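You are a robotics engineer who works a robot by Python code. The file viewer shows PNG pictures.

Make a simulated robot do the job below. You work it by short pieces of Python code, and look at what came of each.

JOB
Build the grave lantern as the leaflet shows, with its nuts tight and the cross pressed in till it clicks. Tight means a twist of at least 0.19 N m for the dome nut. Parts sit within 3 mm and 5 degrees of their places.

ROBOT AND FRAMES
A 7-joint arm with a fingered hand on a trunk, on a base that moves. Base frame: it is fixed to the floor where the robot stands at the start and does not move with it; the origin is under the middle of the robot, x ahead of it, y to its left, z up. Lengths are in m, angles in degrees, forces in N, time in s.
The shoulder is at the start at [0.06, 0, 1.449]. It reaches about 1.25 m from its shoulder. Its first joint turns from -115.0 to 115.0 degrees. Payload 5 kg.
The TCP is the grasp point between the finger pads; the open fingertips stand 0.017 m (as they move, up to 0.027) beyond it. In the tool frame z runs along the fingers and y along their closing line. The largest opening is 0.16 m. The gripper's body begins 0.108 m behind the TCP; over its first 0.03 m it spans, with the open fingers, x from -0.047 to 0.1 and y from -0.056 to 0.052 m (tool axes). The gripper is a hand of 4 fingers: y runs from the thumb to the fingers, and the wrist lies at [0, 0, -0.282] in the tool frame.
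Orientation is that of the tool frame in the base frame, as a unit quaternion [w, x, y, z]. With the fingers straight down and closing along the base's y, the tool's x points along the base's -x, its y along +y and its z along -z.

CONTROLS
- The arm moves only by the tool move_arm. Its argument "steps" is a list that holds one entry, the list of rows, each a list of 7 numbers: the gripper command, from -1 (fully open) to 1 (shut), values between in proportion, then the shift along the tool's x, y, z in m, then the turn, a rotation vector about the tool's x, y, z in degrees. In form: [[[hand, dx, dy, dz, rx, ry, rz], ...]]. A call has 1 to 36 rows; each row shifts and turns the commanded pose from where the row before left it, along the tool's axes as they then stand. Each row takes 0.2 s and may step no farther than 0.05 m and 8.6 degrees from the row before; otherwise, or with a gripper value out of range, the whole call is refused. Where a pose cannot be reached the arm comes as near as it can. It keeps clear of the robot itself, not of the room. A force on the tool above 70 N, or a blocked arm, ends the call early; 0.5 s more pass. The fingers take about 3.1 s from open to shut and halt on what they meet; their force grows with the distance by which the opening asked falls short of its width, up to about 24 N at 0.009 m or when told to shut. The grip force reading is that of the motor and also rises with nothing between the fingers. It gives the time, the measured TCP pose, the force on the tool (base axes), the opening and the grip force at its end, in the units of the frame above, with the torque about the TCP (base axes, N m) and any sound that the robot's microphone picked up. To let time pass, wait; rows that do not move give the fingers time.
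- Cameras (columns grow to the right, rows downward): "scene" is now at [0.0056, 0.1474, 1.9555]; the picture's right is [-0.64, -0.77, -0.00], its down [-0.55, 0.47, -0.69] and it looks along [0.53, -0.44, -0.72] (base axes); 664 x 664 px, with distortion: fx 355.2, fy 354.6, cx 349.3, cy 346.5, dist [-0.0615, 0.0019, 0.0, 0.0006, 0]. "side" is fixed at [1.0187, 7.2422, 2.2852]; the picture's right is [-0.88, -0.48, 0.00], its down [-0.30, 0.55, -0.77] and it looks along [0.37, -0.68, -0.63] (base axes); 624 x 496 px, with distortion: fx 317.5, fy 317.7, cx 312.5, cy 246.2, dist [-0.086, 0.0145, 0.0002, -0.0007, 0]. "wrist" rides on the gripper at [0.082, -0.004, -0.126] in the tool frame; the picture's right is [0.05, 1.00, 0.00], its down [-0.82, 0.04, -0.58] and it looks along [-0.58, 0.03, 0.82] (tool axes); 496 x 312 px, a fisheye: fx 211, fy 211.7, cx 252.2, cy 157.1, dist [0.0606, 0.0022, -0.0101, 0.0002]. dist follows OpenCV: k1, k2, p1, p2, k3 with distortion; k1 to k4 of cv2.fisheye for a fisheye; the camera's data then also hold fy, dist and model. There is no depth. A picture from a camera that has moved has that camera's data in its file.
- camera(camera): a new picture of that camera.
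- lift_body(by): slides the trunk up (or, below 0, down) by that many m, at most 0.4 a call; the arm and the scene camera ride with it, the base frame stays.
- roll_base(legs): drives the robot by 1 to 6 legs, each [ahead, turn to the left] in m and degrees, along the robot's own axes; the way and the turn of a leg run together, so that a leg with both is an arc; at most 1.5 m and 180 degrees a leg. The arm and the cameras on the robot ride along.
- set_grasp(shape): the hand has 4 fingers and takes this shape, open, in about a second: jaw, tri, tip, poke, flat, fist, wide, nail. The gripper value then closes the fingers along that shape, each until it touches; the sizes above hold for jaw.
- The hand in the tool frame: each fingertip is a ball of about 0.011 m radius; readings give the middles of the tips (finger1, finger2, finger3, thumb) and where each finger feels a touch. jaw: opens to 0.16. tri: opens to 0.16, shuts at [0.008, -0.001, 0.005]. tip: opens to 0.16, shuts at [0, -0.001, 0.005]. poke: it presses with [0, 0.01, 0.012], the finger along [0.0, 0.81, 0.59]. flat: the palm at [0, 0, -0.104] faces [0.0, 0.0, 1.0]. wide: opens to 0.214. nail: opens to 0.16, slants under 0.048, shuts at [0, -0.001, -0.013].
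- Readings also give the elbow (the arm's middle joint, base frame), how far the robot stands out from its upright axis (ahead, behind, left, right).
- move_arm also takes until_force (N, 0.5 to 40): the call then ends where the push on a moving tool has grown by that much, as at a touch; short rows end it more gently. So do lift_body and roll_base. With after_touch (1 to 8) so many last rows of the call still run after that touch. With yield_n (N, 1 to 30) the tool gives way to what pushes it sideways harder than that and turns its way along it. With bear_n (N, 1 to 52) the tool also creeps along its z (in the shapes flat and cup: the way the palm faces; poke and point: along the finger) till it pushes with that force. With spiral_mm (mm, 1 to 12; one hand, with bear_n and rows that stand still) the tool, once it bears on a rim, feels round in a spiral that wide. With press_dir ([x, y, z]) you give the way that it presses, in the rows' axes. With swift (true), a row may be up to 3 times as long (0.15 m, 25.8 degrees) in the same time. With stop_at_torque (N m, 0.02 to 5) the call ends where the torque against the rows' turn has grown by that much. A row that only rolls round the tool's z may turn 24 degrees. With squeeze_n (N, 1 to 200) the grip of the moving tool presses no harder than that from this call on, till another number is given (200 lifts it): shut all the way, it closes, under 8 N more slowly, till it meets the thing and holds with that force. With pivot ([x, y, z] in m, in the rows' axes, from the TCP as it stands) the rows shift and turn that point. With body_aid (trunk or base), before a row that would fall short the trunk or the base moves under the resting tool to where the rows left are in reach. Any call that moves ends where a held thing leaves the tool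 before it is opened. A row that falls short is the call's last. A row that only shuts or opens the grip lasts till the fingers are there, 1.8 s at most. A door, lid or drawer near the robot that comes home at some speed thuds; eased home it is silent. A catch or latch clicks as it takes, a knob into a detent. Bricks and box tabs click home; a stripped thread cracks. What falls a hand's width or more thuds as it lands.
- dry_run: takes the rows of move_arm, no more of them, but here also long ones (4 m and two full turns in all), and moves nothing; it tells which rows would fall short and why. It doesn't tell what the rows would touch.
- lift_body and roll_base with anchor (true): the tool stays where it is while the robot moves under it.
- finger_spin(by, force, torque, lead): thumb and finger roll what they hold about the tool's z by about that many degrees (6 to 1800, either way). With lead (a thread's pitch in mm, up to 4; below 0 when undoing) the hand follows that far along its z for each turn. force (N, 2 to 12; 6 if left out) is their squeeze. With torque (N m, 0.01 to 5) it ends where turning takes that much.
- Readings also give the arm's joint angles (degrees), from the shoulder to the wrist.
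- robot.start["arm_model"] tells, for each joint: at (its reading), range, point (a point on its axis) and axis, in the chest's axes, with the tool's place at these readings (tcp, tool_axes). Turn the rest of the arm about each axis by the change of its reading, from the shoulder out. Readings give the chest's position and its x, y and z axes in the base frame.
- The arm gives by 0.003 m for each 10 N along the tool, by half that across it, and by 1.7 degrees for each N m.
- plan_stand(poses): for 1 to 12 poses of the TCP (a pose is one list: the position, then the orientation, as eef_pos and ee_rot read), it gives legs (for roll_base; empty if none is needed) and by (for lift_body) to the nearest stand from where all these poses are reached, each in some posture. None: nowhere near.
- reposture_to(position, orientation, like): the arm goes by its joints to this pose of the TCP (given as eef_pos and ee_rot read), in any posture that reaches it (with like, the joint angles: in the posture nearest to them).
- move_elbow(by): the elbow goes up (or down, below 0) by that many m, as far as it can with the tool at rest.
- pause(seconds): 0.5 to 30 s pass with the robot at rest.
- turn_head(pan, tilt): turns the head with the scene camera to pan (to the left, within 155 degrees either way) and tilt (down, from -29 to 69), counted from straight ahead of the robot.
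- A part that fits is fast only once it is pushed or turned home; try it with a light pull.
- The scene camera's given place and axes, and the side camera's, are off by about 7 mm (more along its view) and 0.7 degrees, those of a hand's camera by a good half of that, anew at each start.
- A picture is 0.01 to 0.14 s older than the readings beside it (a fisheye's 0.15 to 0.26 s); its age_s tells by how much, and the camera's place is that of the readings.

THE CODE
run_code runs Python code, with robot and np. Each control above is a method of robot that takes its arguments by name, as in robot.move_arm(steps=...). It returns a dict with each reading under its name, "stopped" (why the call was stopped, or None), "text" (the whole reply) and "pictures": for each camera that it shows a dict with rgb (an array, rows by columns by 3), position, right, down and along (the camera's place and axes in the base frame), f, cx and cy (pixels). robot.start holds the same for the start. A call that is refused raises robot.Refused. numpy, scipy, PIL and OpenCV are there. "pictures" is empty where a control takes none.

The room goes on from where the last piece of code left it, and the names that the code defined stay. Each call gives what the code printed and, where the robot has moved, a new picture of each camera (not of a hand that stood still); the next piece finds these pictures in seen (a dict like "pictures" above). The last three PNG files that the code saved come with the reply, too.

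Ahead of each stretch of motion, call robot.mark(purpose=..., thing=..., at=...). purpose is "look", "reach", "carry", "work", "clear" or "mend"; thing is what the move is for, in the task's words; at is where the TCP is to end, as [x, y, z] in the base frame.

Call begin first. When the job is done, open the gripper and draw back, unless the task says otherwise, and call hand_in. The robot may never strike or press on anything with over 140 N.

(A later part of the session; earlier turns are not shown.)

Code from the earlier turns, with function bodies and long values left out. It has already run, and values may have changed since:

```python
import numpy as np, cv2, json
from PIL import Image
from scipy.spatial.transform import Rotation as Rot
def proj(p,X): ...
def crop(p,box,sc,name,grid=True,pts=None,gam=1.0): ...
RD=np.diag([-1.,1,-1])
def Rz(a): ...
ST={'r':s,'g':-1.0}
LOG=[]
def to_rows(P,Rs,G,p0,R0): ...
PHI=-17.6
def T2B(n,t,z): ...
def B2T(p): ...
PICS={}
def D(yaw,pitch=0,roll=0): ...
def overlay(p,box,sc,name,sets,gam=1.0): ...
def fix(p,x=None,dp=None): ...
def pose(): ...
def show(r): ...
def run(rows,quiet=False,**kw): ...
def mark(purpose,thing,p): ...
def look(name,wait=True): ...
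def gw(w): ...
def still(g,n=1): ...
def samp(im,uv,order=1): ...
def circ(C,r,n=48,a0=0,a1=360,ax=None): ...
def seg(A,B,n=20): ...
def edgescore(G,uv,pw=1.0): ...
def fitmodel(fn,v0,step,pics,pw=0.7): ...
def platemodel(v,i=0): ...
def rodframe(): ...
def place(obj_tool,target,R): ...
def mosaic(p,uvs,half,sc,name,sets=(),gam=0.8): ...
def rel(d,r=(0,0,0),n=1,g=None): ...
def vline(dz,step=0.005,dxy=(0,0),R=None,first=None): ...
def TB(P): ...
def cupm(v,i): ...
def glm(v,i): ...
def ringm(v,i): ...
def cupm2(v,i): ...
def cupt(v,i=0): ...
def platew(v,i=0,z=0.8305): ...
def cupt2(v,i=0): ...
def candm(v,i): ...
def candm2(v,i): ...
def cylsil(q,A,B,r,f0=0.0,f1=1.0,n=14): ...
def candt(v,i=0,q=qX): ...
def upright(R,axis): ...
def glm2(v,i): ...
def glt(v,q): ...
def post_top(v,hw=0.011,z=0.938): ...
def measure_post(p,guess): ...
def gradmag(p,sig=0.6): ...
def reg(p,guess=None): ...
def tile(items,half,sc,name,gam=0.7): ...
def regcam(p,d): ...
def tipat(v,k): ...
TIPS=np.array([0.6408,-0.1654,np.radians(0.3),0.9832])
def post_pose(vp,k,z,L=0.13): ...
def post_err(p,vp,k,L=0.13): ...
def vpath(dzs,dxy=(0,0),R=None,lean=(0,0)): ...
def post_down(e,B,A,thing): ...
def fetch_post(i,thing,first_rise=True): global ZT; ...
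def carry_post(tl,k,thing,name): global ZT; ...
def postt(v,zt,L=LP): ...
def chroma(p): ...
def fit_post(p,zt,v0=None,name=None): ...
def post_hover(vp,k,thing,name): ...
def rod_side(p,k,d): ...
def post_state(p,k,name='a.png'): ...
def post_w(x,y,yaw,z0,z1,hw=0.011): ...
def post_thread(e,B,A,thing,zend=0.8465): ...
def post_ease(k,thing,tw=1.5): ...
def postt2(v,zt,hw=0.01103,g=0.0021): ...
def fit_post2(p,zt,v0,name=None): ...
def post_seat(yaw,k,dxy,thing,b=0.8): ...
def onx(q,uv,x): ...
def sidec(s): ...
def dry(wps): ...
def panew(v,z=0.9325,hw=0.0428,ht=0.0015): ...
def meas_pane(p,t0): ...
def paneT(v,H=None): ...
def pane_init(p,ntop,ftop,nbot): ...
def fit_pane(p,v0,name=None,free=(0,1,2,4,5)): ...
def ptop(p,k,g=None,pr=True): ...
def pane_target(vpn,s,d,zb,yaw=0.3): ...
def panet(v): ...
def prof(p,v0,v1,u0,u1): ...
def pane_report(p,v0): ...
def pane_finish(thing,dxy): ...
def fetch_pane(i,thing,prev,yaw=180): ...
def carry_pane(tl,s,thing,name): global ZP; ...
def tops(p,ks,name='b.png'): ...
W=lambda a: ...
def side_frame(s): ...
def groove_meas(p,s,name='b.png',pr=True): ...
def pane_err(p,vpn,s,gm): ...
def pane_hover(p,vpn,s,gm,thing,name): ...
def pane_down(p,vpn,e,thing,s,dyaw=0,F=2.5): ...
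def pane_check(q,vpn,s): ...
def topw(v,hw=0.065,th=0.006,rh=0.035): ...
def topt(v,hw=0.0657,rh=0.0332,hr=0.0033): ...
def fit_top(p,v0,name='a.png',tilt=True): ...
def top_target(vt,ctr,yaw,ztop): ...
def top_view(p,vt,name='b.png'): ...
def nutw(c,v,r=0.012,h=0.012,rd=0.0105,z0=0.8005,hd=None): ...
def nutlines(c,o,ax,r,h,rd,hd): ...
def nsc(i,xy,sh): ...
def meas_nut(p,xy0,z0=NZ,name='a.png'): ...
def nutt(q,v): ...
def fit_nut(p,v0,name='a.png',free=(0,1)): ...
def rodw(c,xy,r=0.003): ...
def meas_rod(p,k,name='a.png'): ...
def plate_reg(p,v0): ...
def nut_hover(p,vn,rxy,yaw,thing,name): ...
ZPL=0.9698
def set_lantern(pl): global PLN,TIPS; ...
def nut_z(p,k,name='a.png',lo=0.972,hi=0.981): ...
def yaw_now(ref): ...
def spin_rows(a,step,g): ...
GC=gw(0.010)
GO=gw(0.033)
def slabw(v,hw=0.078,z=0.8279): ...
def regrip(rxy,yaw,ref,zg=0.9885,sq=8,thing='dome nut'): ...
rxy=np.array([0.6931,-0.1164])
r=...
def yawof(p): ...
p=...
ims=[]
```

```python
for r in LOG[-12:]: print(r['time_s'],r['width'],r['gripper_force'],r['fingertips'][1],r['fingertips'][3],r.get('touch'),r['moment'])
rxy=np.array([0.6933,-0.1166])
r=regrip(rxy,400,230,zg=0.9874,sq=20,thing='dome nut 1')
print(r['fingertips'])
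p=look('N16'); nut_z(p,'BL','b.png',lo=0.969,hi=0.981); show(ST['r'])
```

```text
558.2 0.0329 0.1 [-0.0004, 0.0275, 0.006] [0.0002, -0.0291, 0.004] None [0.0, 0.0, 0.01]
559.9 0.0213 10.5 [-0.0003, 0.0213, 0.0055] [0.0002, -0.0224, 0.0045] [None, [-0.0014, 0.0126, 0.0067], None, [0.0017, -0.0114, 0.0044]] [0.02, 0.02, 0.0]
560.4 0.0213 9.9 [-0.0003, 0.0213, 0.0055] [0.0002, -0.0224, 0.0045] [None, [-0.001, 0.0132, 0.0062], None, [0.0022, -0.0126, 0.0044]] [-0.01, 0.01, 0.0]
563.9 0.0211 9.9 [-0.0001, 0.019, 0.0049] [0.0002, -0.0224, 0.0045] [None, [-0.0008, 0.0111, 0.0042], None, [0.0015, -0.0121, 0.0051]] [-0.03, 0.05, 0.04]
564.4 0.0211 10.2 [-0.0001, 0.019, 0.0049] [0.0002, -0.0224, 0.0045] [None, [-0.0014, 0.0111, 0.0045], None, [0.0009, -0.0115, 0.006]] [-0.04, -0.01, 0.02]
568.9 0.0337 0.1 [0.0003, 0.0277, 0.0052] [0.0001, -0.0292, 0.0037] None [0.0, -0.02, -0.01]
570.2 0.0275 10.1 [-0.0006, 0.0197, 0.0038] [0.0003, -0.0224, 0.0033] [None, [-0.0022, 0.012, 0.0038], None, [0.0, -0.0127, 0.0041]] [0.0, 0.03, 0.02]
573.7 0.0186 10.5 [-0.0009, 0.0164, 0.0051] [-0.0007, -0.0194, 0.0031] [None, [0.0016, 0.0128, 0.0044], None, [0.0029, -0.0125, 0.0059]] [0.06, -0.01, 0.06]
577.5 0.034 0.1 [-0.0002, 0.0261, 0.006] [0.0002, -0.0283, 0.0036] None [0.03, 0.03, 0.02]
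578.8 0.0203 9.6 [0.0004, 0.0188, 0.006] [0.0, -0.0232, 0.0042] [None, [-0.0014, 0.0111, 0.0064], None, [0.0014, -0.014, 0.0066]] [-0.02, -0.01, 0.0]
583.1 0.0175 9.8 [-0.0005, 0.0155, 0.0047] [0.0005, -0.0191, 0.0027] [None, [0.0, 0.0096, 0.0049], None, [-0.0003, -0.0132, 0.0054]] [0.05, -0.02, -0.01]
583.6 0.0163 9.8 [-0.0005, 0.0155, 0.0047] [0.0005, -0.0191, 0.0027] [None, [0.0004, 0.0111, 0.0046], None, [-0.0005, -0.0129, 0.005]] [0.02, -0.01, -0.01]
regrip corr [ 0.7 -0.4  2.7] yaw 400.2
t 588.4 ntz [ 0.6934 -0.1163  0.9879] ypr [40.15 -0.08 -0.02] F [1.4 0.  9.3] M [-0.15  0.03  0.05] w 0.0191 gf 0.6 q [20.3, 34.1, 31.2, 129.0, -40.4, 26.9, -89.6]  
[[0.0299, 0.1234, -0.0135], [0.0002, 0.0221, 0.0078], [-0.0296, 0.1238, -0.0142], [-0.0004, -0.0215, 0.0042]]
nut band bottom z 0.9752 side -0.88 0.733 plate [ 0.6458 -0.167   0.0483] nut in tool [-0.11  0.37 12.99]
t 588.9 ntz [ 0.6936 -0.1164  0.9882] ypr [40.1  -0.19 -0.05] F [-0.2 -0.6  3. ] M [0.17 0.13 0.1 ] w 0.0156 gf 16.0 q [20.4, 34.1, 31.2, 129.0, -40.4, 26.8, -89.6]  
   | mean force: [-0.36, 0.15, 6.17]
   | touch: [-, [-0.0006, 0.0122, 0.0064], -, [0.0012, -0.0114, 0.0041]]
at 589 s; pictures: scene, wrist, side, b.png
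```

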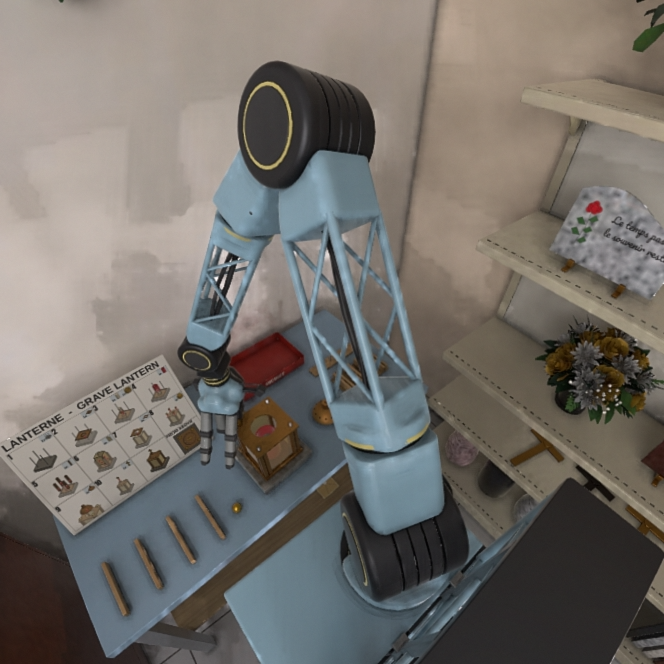

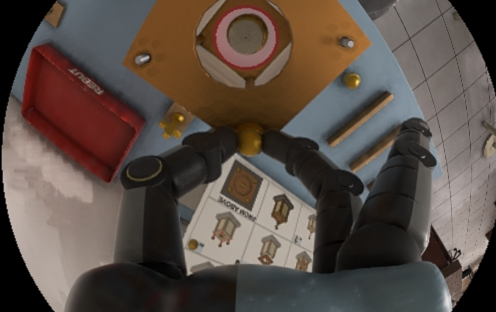

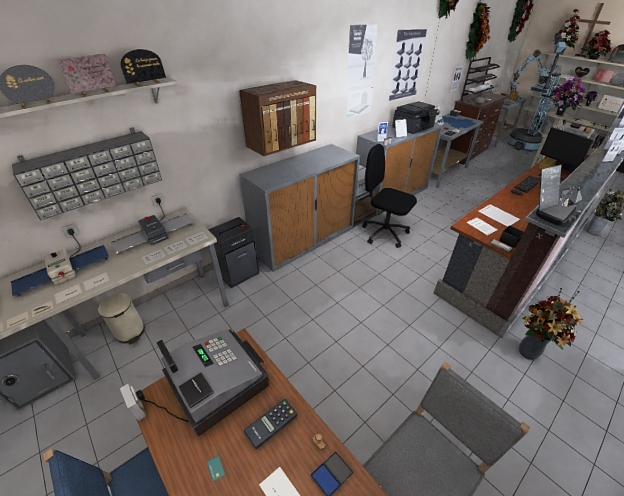

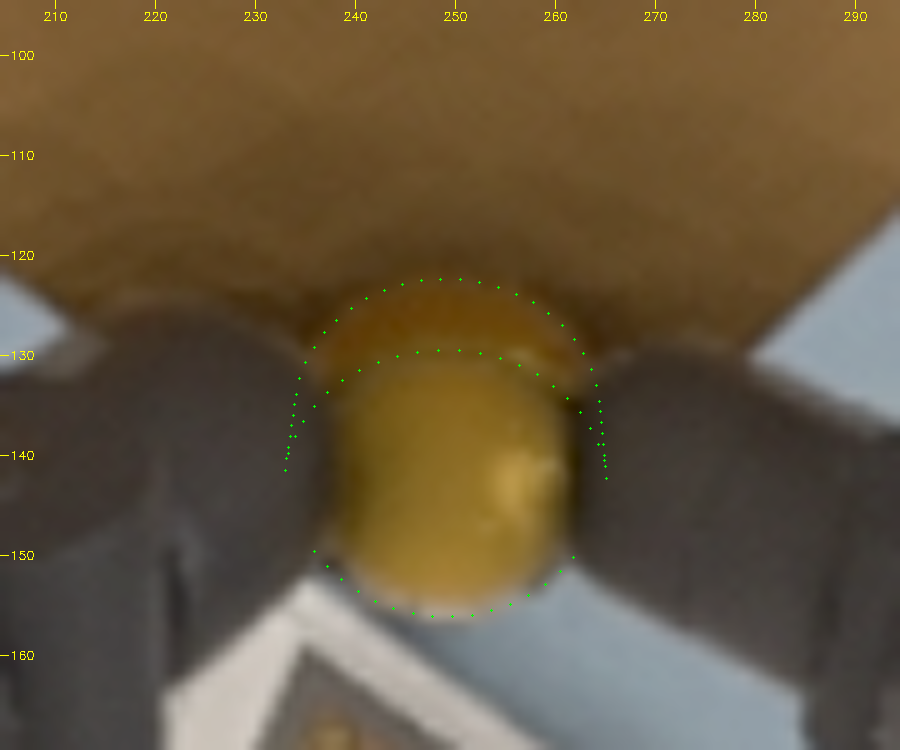

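```python
r=run([[GC,0,0,-0.0006,0,0,3]]+spin_rows(160,8,GC),stop_at_torque=0.15)
print(r['text'])
for i in range(3):
    q=robot.camera(camera='wrist'); print(q.get('moment'),q.get('contact_force'))
```

```text
t 590.4 ntz [ 0.6917 -0.1174  0.9886] ypr [25.1  -0.41 -0.23] F [-3.8 -0.3  1.6] M [-0.03  0.01  0.03] w 0.0153 gf 16.2 q [17.2, 33.0, 27.4, 129.2, -36.4, 25.7, -78.2] STOP stopped in row 4: the torque grew by the amount asked; the commanded pose is now the measured one
   | touch: [-, [-0.0005, 0.0117, 0.0062], -, [-0.0017, -0.0125, 0.006]]
   | stopped in row 4: the torque grew by the amount asked; the commanded pose is now the measured one
time_s: 590.4
eef_pos: [0.6244, -0.3214, 0.9884]
ee_rot: [-0.003, -0.065, 0.998, -0.002]
contact_force: [-3.7, 0.9, 1.6]
moment: [-0.03, 0.02, 0.03]
width: 0.0153
gripper_force: 16.2
shape: tip
fingertips: [[0.0304, 0.1063, -0.0005], [-0.0004, 0.0163, 0.0062], [-0.03, 0.1031, 0.002], [-0.0001, -0.0183, 0.0029]]
touch: [-, [-0.0005, 0.0117, 0.0062], -, [-0.0017, -0.0125, 0.006]]
joint angles: [17.2, 33.0, 27.4, 129.2, -36.4, 25.7, -78.2]
elbow: [0.4042, -0.3704, 1.6715]
joints allow a turn about the tool's z of: [350.0, -120.0]
trunk travel left (down, up): [-0.629, 0.361]
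robot x, y, heading: [0.0931, -0.1811, -20.6]
stands out: [0.617, 0.31, 0.35, 0.35]
chest position: [0.0928, -0.1781, 1.2747]
chest axes: [[0.9359, -0.3524, 0.0001], [0.3524, 0.9359, 0.0], [-0.0001, 0.0, 1.0]]
head pan, tilt: [-40.1, 46.4]
stopped in row 4: the torque grew by the amount asked; the commanded pose is now the measured one
None None
None None
None None
at 590 s; pictures: scene, wrist, side
```

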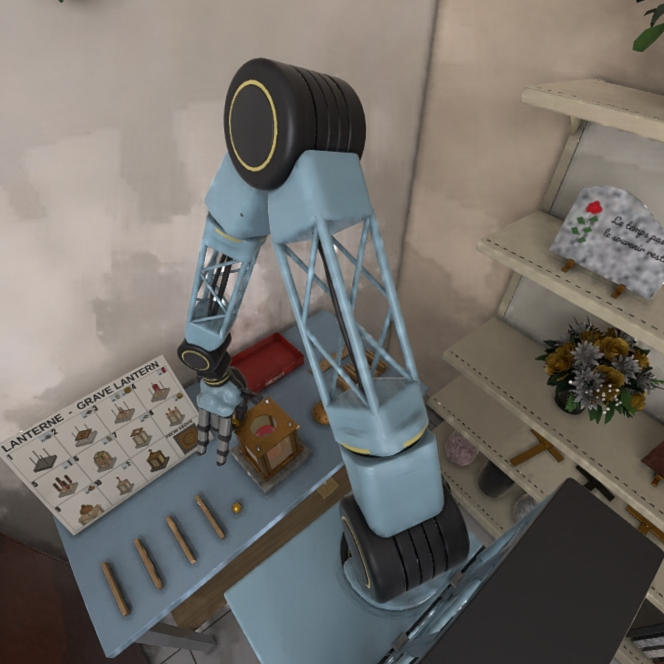

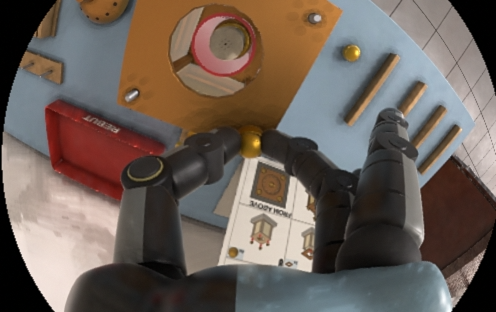

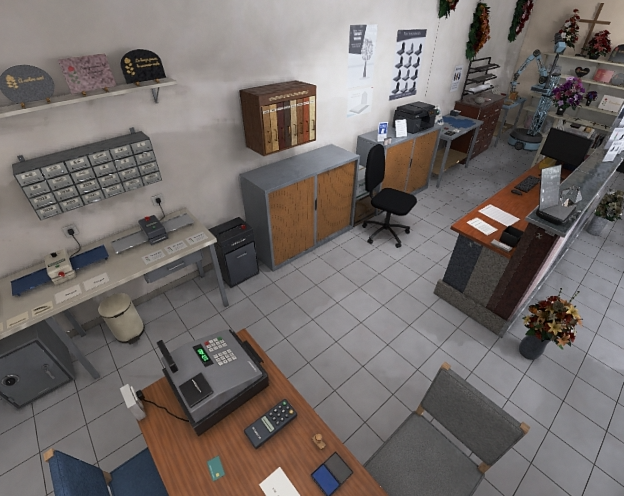

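```python
p0,R0=pose(); d=R0.T@(T2B(0.6928,-0.1168,0.9889)-p0)
r=run([[gw(0.006),*map(float,d),0,0,0]]+still(gw(0.006)),squeeze_n=22)
r=run([[gw(0.006),0,0,0,0,0,3.0]]*16,stop_at_torque=0.25)
print(r['fingertips'])
```

```text
t 590.9 ntz [ 0.6925 -0.1171  0.9888] ypr [25.06 -0.44 -0.26] F [-5.9 -1.8  0.6] M [-0.06  0.    0.03] w 0.0152 gf 22.1 q [17.2, 33.0, 27.4, 129.1, -36.3, 25.8, -78.1]  
   | touch: [-, [-0.0005, 0.0129, 0.0056], -, [-0.0021, -0.0115, 0.0053]]
t 592.9 ntz [ 0.6885 -0.1174  0.9895] ypr [11.33 -0.61 -0.51] F [-6.7  2.2  5.9] M [-0.04  0.04  0.1 ] w 0.0144 gf 22.0 q [14.3, 32.0, 24.1, 129.4, -32.4, 25.0, -67.9] STOP stopped in row 6: the torque grew by the amount asked; the commanded pose is now the measured one
   | touch: [-, [-0.0026, 0.0118, 0.007], -, [-0.0013, -0.0095, 0.0045]]
   | stopped in row 6: the torque grew by the amount asked; the commanded pose is now the measured one
[[0.0307, 0.1076, -0.0006], [-0.0002, 0.0152, 0.0051], [-0.03, 0.1067, -0.0012], [0.0001, -0.0155, 0.0022]]
at 593 s; pictures: scene, wrist, side
```

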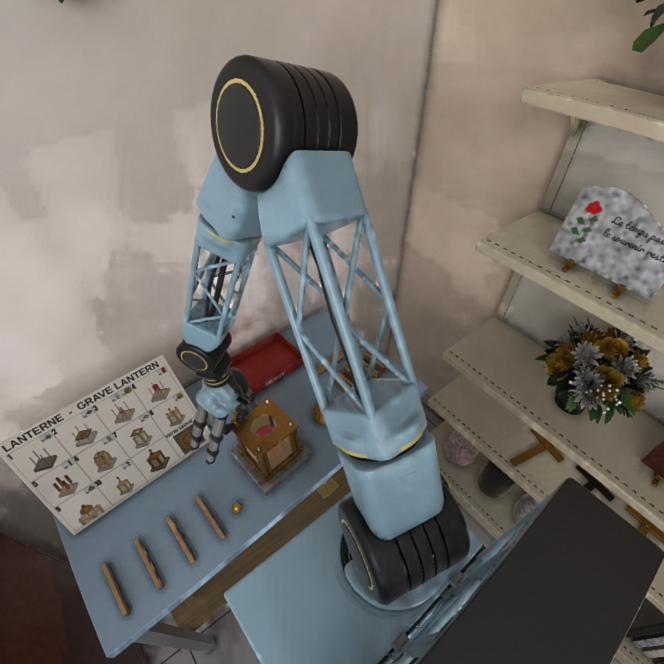

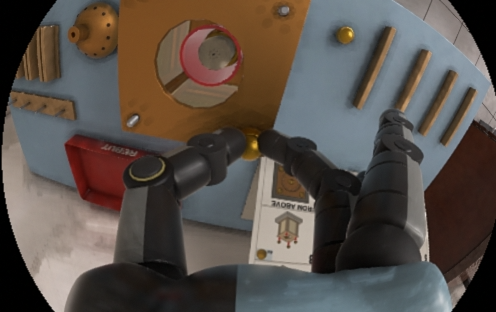

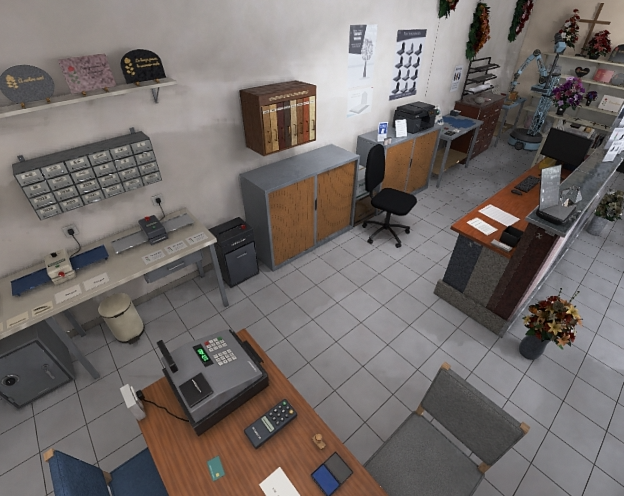

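```python
p=look('N17'); show(ST['r']); nut_z(p,'BL','a.png',lo=0.969,hi=0.981)
# leaflet close view from wrist pictures
crop(PICS['N16'],(180,150,330,270),7,'b.png',grid=False,gam=0.9)
```

```text
t 593.4 ntz [ 0.6879 -0.1171  0.9897] ypr [11.34 -0.62 -0.42] F [-7.   1.2  5.6] M [-0.01  0.05  0.15] w 0.0144 gf 22.2 q [14.4, 32.0, 24.2, 129.4, -32.3, 25.0, -68.0]  
   | mean force: [-5.56, 3.3, 5.69]
   | touch: [-, [-0.0023, 0.0115, 0.0074], -, [-0.0011, -0.0105, 0.0053]]
nut band bottom z 0.9759 side 0.26 0.608 plate [ 0.6451 -0.167   0.0456] nut in tool [-4.56  1.19 13.77]
at 593 s; pictures: scene, wrist, side, a.png, b.png
```

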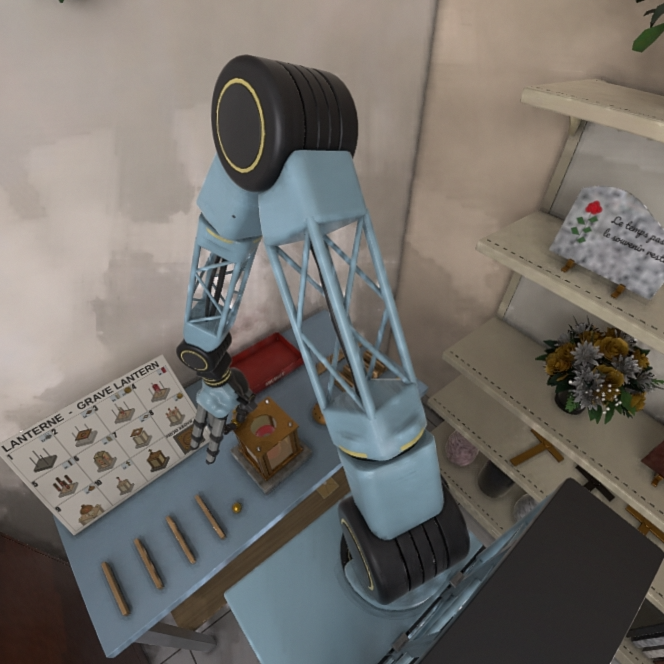

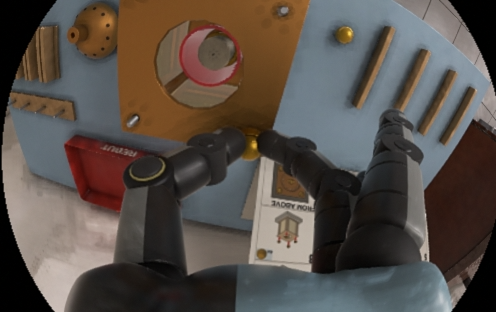

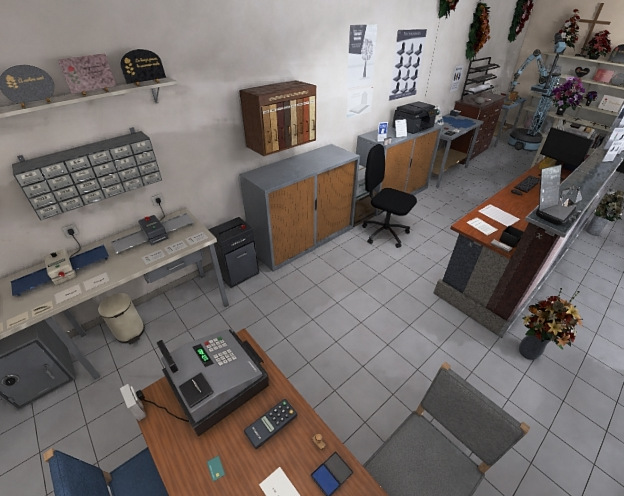

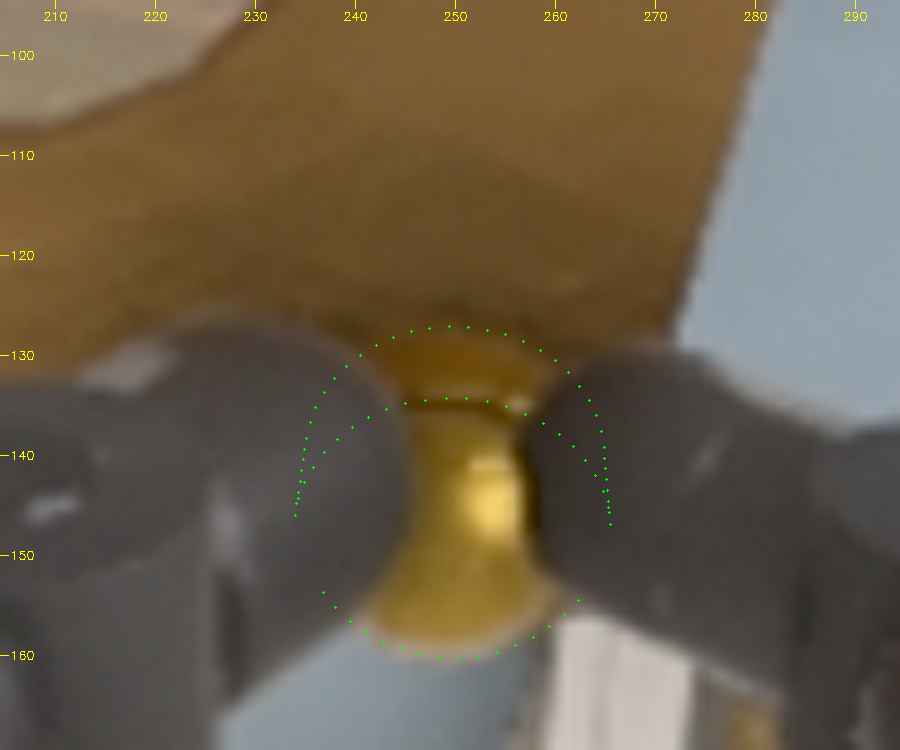

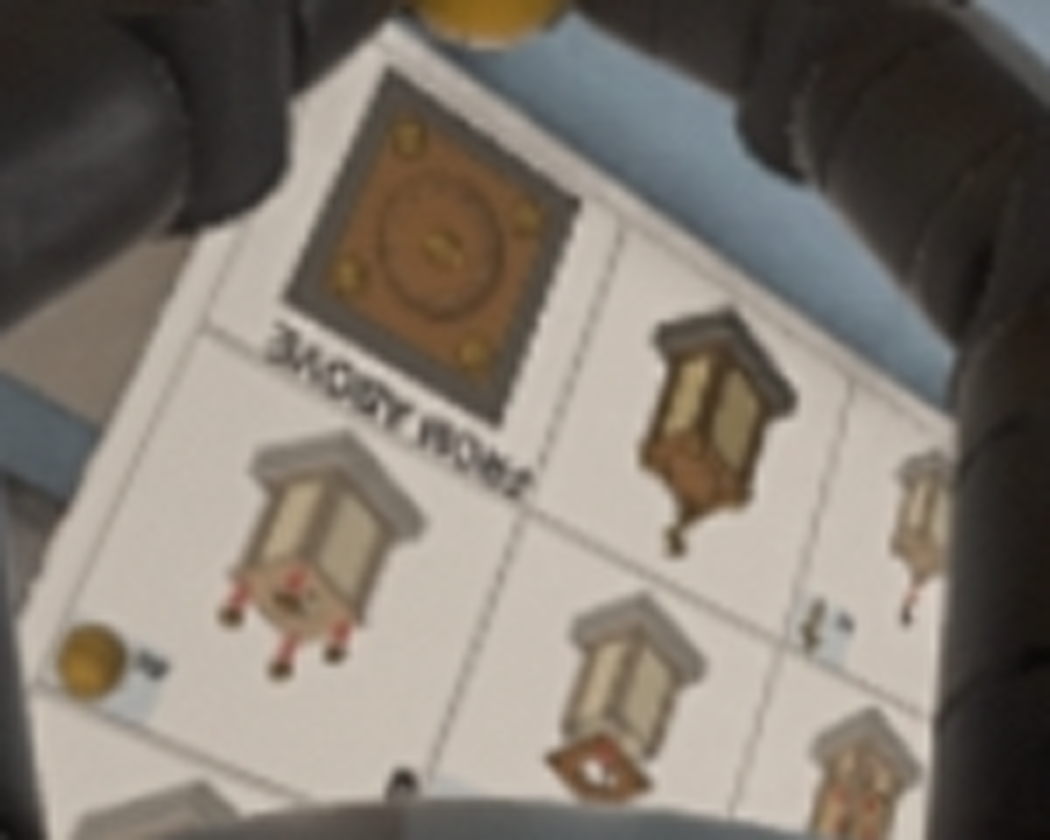

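```python
p=PICS['N17']; nutxy=B2T(p['tp']+p['tR']@np.array([-0.00456,0.00119,0.0138]))[:2]; print(nutxy, tipat(TIPS,'BL'))
rxy=np.array([0.6931,-0.1164]); Rt=D(371.3)
mark('work','dome nut 1',T2B(*rxy,0.9888))
run(still(GO),quiet=True)
p0,R0=pose(); run(to_rows([T2B(*rxy,0.9890)],[Rt],[gw(0.029)],p0,R0))
p0,R0=pose(); run(to_rows([T2B(*rxy,0.9885)],[Rt],[gw(0.029)],p0,R0)+still(gw(0.007)),squeeze_n=17)
p=look('N18'); show(ST['r']); print(ST['r']['fingertips']); nut_z(p,'BL','a.png',lo=0.969,hi=0.981)
```

```text
[ 0.692  -0.1152] [ 0.6927 -0.116   0.9832]
t 596.2 ntz [ 0.6935 -0.1167  0.9888] ypr [11.27 -0.05 -0.06] F [-0.2 -0.3  0.3] M [ 0.   -0.01  0.03] w 0.0313 gf 0.1 q [14.6, 32.4, 24.2, 128.9, -32.3, 24.6, -68.2]  
   | touch: [-, -, -, [0.0001, -0.0312, 0.019]]
t 597.7 ntz [ 0.6933 -0.1164  0.9884] ypr [11.32 -0.05 -0.05] F [-0.4 -0.2  2.3] M [-0.02  0.03  0.08] w 0.0141 gf 17.0 q [14.5, 32.4, 24.2, 129.0, -32.3, 24.5, -68.1]  
   | touch: [-, [-0.0009, 0.012, 0.0065], -, [0.0009, -0.0115, 0.0055]]
t 598.2 ntz [ 0.6935 -0.1163  0.9884] ypr [11.4  -0.13 -0.12] F [-0.4  1.   2.4] M [-0.   -0.02  0.04] w 0.0141 gf 17.3 q [14.5, 32.4, 24.2, 129.0, -32.4, 24.5, -68.1]  
   | mean force: [-0.08, 0.8, 1.51]
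   | touch: [-, [-0.0002, 0.0124, 0.0068], -, [0.0013, -0.0113, 0.005]]
[[0.0303, 0.1028, 0.0011], [-0.0001, 0.0162, 0.0059], [-0.0299, 0.1081, -0.0006], [0.0004, -0.0165, 0.0031]]
nut band bottom z 0.9754 side 0.01 0.692 plate [ 0.6458 -0.1675  0.0436] nut in tool [ 0.65  0.57 13.  ]
at 598 s; pictures: scene, wrist, side, a.png
```

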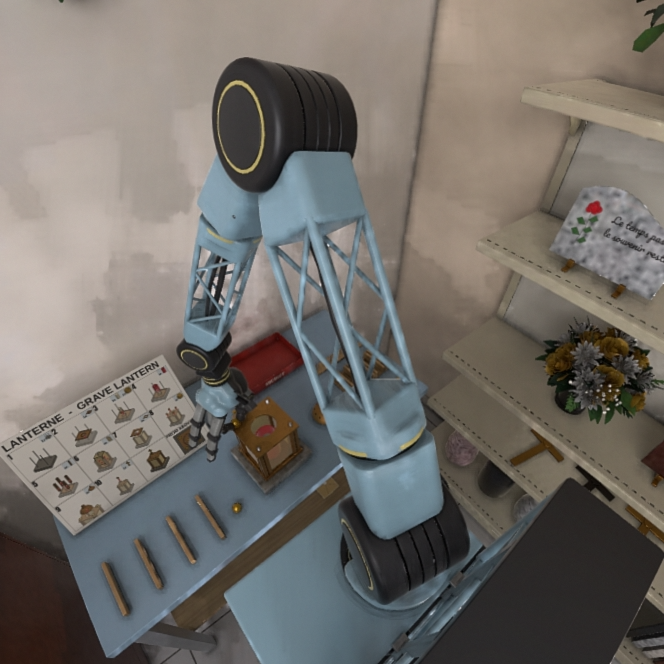

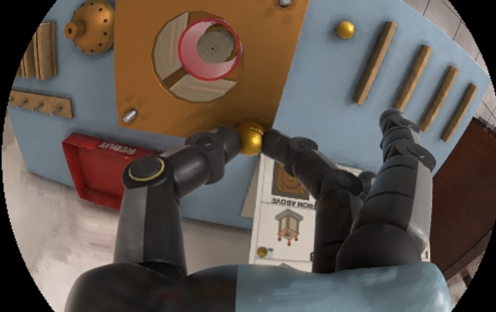

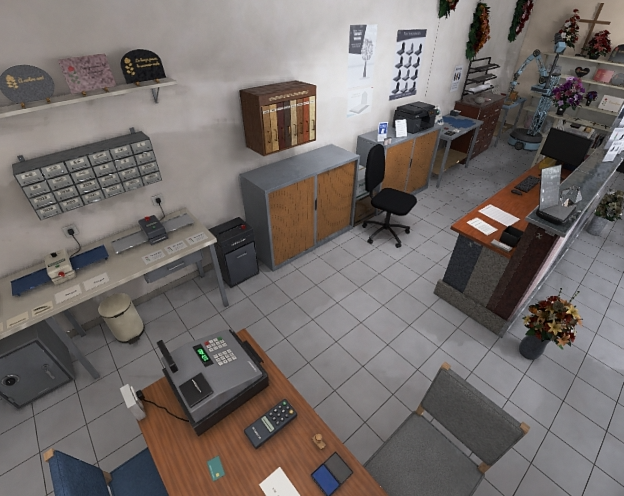

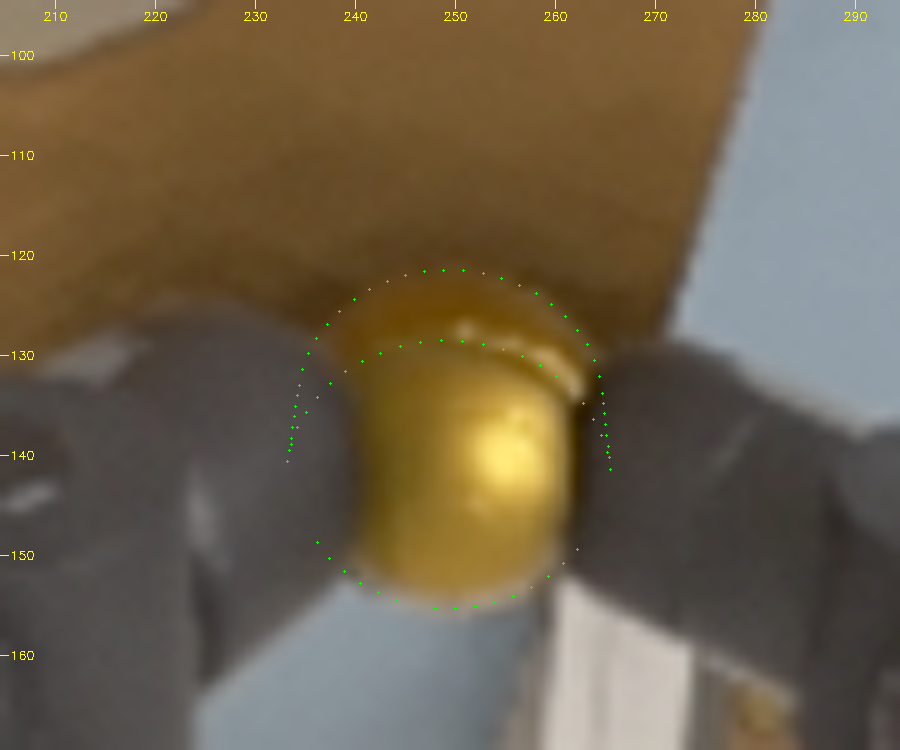

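```python
r=run([[gw(0.007),0,0,0.0001,0,0,3.0]]*4,stop_at_torque=0.4)
print(r['fingertips'])
```

```text
t 599.6 ntz [ 0.6939 -0.1161  0.9882] ypr [-0.69  0.04 -0.11] F [-0.8 -0.1  2.9] M [-0.09  0.01  0.06] w 0.0142 gf 17.7 q [11.9, 31.8, 21.1, 129.1, -28.9, 23.2, -59.1]  
   | touch: [-, [-0.0009, 0.0125, 0.0056], -, [0.0014, -0.011, 0.0041]]
[[0.0295, 0.095, 0.0058], [-0.0001, 0.0162, 0.0059], [-0.0296, 0.0997, 0.0026], [0.0004, -0.0165, 0.0031]]
at 600 s; pictures: scene, wrist, side
```

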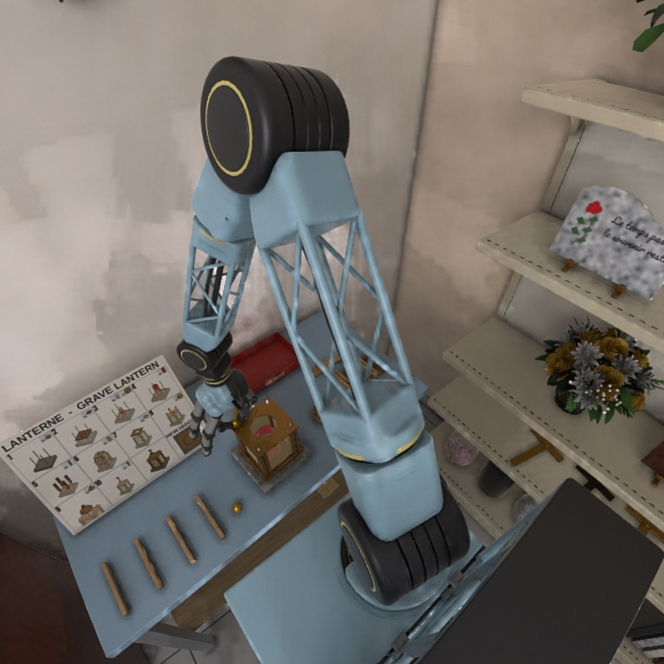

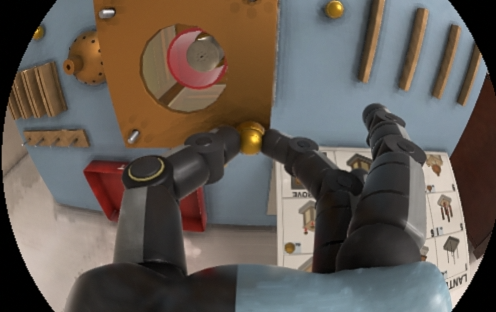

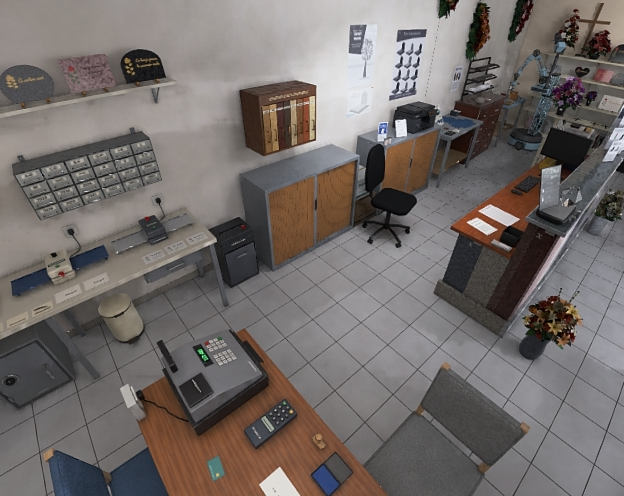

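```python
r=run([[gw(0.007),0,0,0.00001,0,0,4.0]]*30,stop_at_torque=0.25)
print(r['fingertips'])
```

```text
t 608.5 ntz [ 0.6912 -0.1196  0.9893] ypr [-120.69    0.29   -0.13] F [ -8.2 -11.5   3.8] M [0.   0.12 0.18] w 0.0133 gf 16.5 q [-13.1, 30.2, -8.0, 129.2, 10.5, 21.5, 24.0]  
   | touch: [-, [0.001, 0.0109, 0.0061], -, [0.0032, -0.0121, 0.0046]]
[[0.0295, 0.095, 0.0058], [-0.0008, 0.016, 0.006], [-0.0299, 0.0948, 0.0051], [0.0005, -0.0174, 0.0035]]
at 608 s; pictures: scene, wrist, side
```

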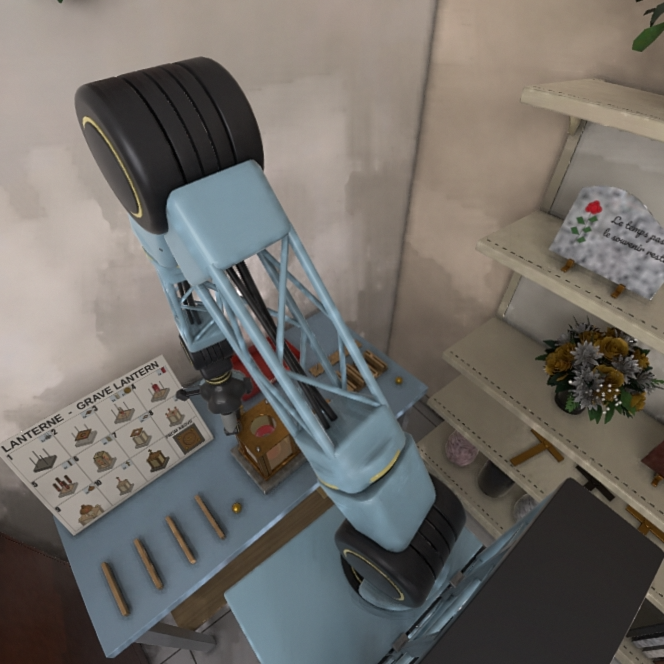

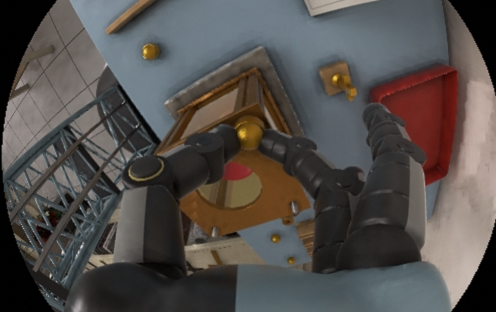

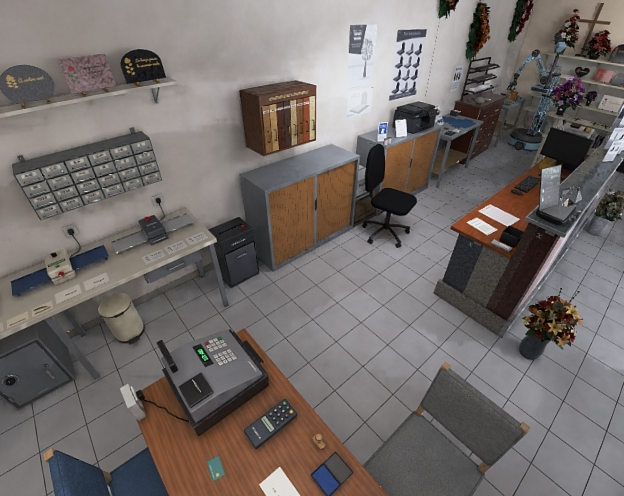

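```python
p=look('N19',wait=False)
c=fix(p)
best=None
for a in np.arange(-0.5,0.21,0.05):
    ctr=np.array([0.6931,-0.117])-(Rz(np.degrees(a))@[.0495,.0495,0])[:2]
    v,s=plate_reg(p,[*ctr,a])
    if best is None or s>best[1]: best=(v,s)
    print(round(a,2),v.round(4),round(s,3))
v=best[0]
overlay(p,(130,20,350,270),4,'a.png',[np.vstack([proj(c,l) for l in topw([v[0],v[1],v[2],ZPL],hw=0.0657,rh=0.0332)[:5]])],gam=0.7)
crop(seen['scene'],(190,360,340,510),6,'b.png',gam=0.8)
```

```text
-0.5 [ 0.6243 -0.1359 -0.505 ] 0.103
-0.45 [ 0.6207 -0.1382 -0.4427] 0.12
-0.4 [ 0.6452 -0.1664 -0.2424] 0.175
-0.35 [ 0.6288 -0.1561 -0.3451] 0.115
-0.3 [ 0.6455 -0.1677 -0.2881] 0.175
-0.25 [ 0.6451 -0.1686 -0.255 ] 0.173
-0.2 [ 0.6359 -0.1645 -0.1796] 0.174
-0.15 [ 0.6358 -0.1643 -0.1672] 0.176
-0.1 [ 0.6464 -0.1678 -0.0056] 0.291
-0.05 [ 0.6448 -0.168   0.0219] 0.299
-0.0 [ 0.6451 -0.1678  0.0154] 0.299
0.05 [ 0.6445 -0.167   0.0385] 0.295
0.1 [ 0.6448 -0.168   0.0219] 0.299
0.15 [ 0.6512 -0.1714  0.1405] 0.149
0.2 [ 0.6559 -0.1708  0.1594] 0.149
at 609 s; pictures: a.png, b.png
```

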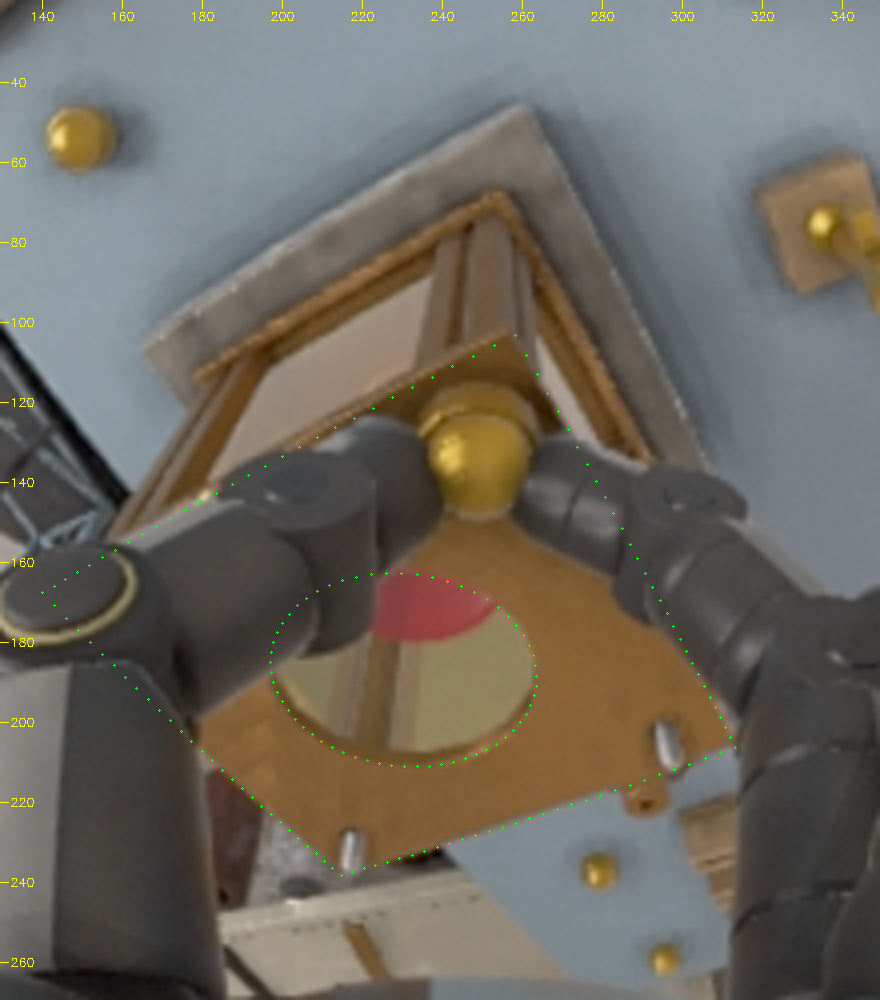

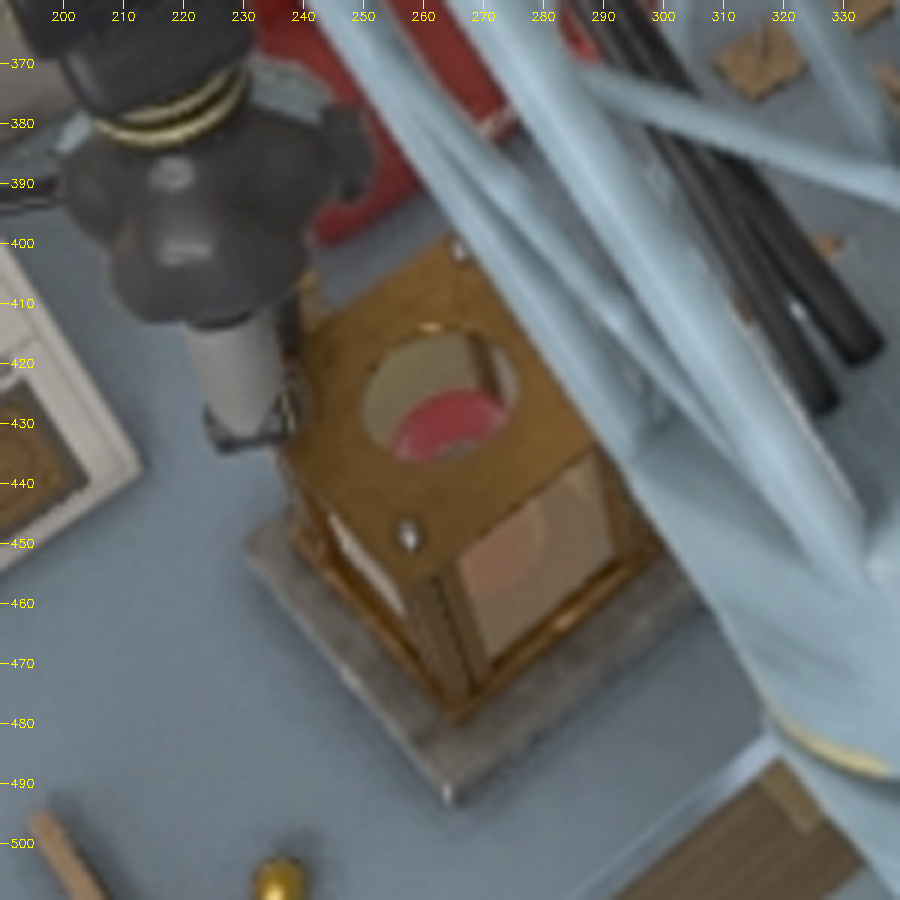

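```python
set_lantern(np.array([0.6450,-0.1679,0.019])); nut_z(PICS['N19'],'BL',None,lo=0.969,hi=0.981)
r=run([[gw(0.007),0.001,0,0.0003,0,0,0]]*2+still(gw(0.007),2))
p=look('N20'); show(ST['r']); nut_z(p,'BL','a.png',lo=0.969,hi=0.981)
```

```text
nut band bottom z 0.9684 side -0.49 0.536 plate [ 0.6448 -0.168   0.0219] nut in tool [ 2.8   0.16 20.62]
t 609.5 ntz [ 0.692  -0.1185  0.9884] ypr [-120.74    0.2    -0.19] F [-11.3 -13.7   7.9] M [-0.02  0.12  0.1 ] w 0.0135 gf 16.9 q [-12.6, 30.3, -7.6, 129.1, 10.7, 21.5, 23.8]  
   | mean force: [-15.54, -8.95, 7.44]
   | touch: [-, [0.0008, 0.0111, 0.0071], -, [0.0036, -0.0133, 0.0051]]
t 610.1 ntz [ 0.6916 -0.1195  0.9884] ypr [-120.79    0.08   -0.26] F [-11.6 -13.4   7.2] M [-0.01  0.08  0.08] w 0.0135 gf 16.8 q [-12.6, 30.3, -7.6, 129.1, 10.7, 21.5, 23.8]  
   | mean force: [-15.7, -9.21, 7.22]
   | touch: [-, [0.001, 0.0111, 0.0063], -, [0.0034, -0.0125, 0.0052]]
nut band bottom z 0.9697 side -0.71 0.618 plate [ 0.6454 -0.1676  0.0293] nut in tool [ 3.07  0.06 18.64]
at 610 s; pictures: scene, wrist, side, a.png
```

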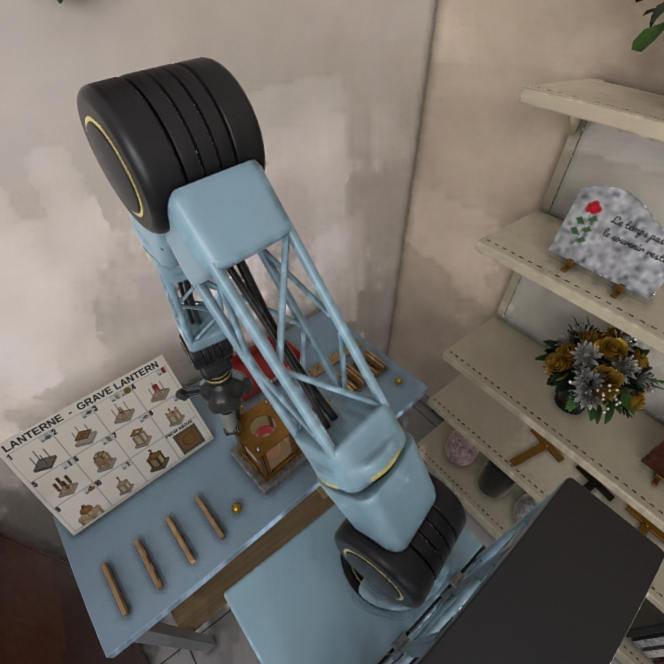

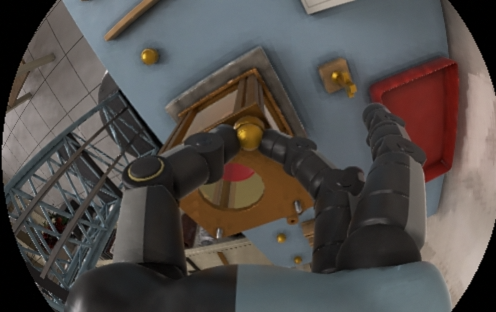

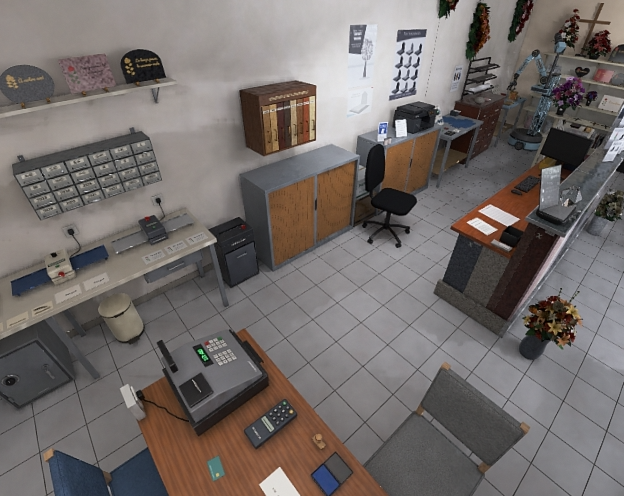

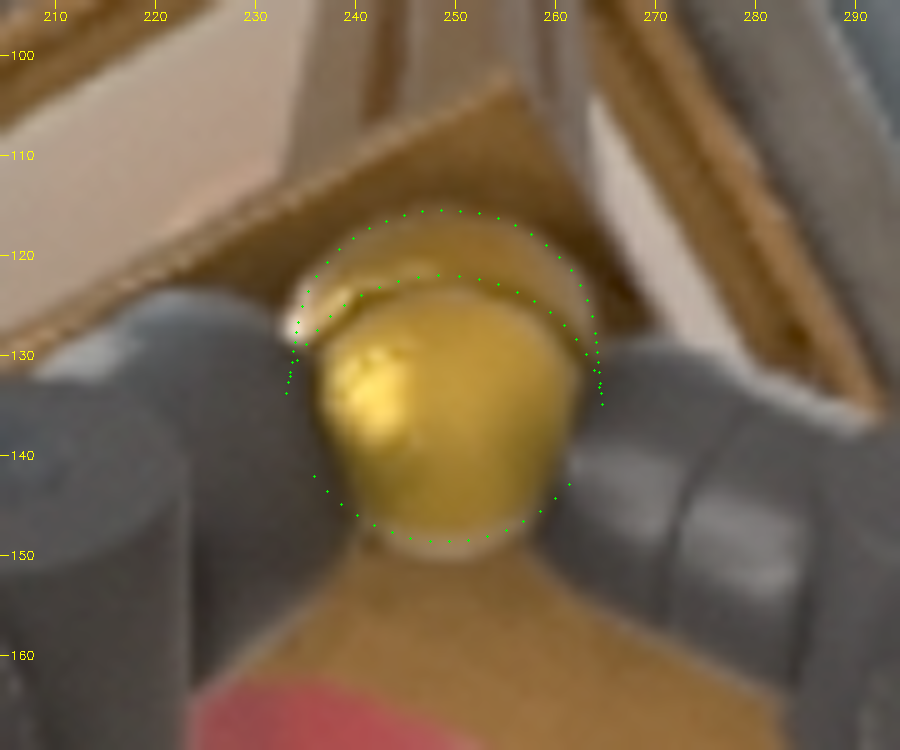

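```python
mark('work','dome nut 1',T2B(0.6935,-0.1168,0.991))
r=run([[gw(0.02),-0.001,0,-0.002,0,0,0]]+still(GO))
p=look('N21'); show(ST['r']); nut_z(p,'BL','a.png',lo=0.969,hi=0.981)
crop(p,(205,95,295,170),10,'b.png',gam=0.7)
```

```text
t 611.7 ntz [ 0.6952 -0.1155  0.9882] ypr [-120.8    -0.25    0.05] F [ 1.1 -0.1  0. ] M [ 0.02  0.02 -0.03] w 0.0334 gf 0.1 q [-12.8, 30.2, -7.5, 128.9, 10.9, 21.2, 23.9]  
t 612.2 ntz [ 0.695  -0.1155  0.9883] ypr [-120.81   -0.24    0.04] F [-0.4 -0.5  0.3] M [0.01 0.01 0.04] w 0.033 gf 0.0 q [-12.8, 30.2, -7.5, 128.9, 10.9, 21.2, 23.9]  
   | mean force: [-0.17, -0.19, 0.0]
nut band bottom z 0.9716 side -0.2 0.497 plate [ 0.6454 -0.1669  0.0463] nut in tool [-1.71 -0.8  16.68]
at 612 s; pictures: scene, wrist, side, a.png, b.png
```

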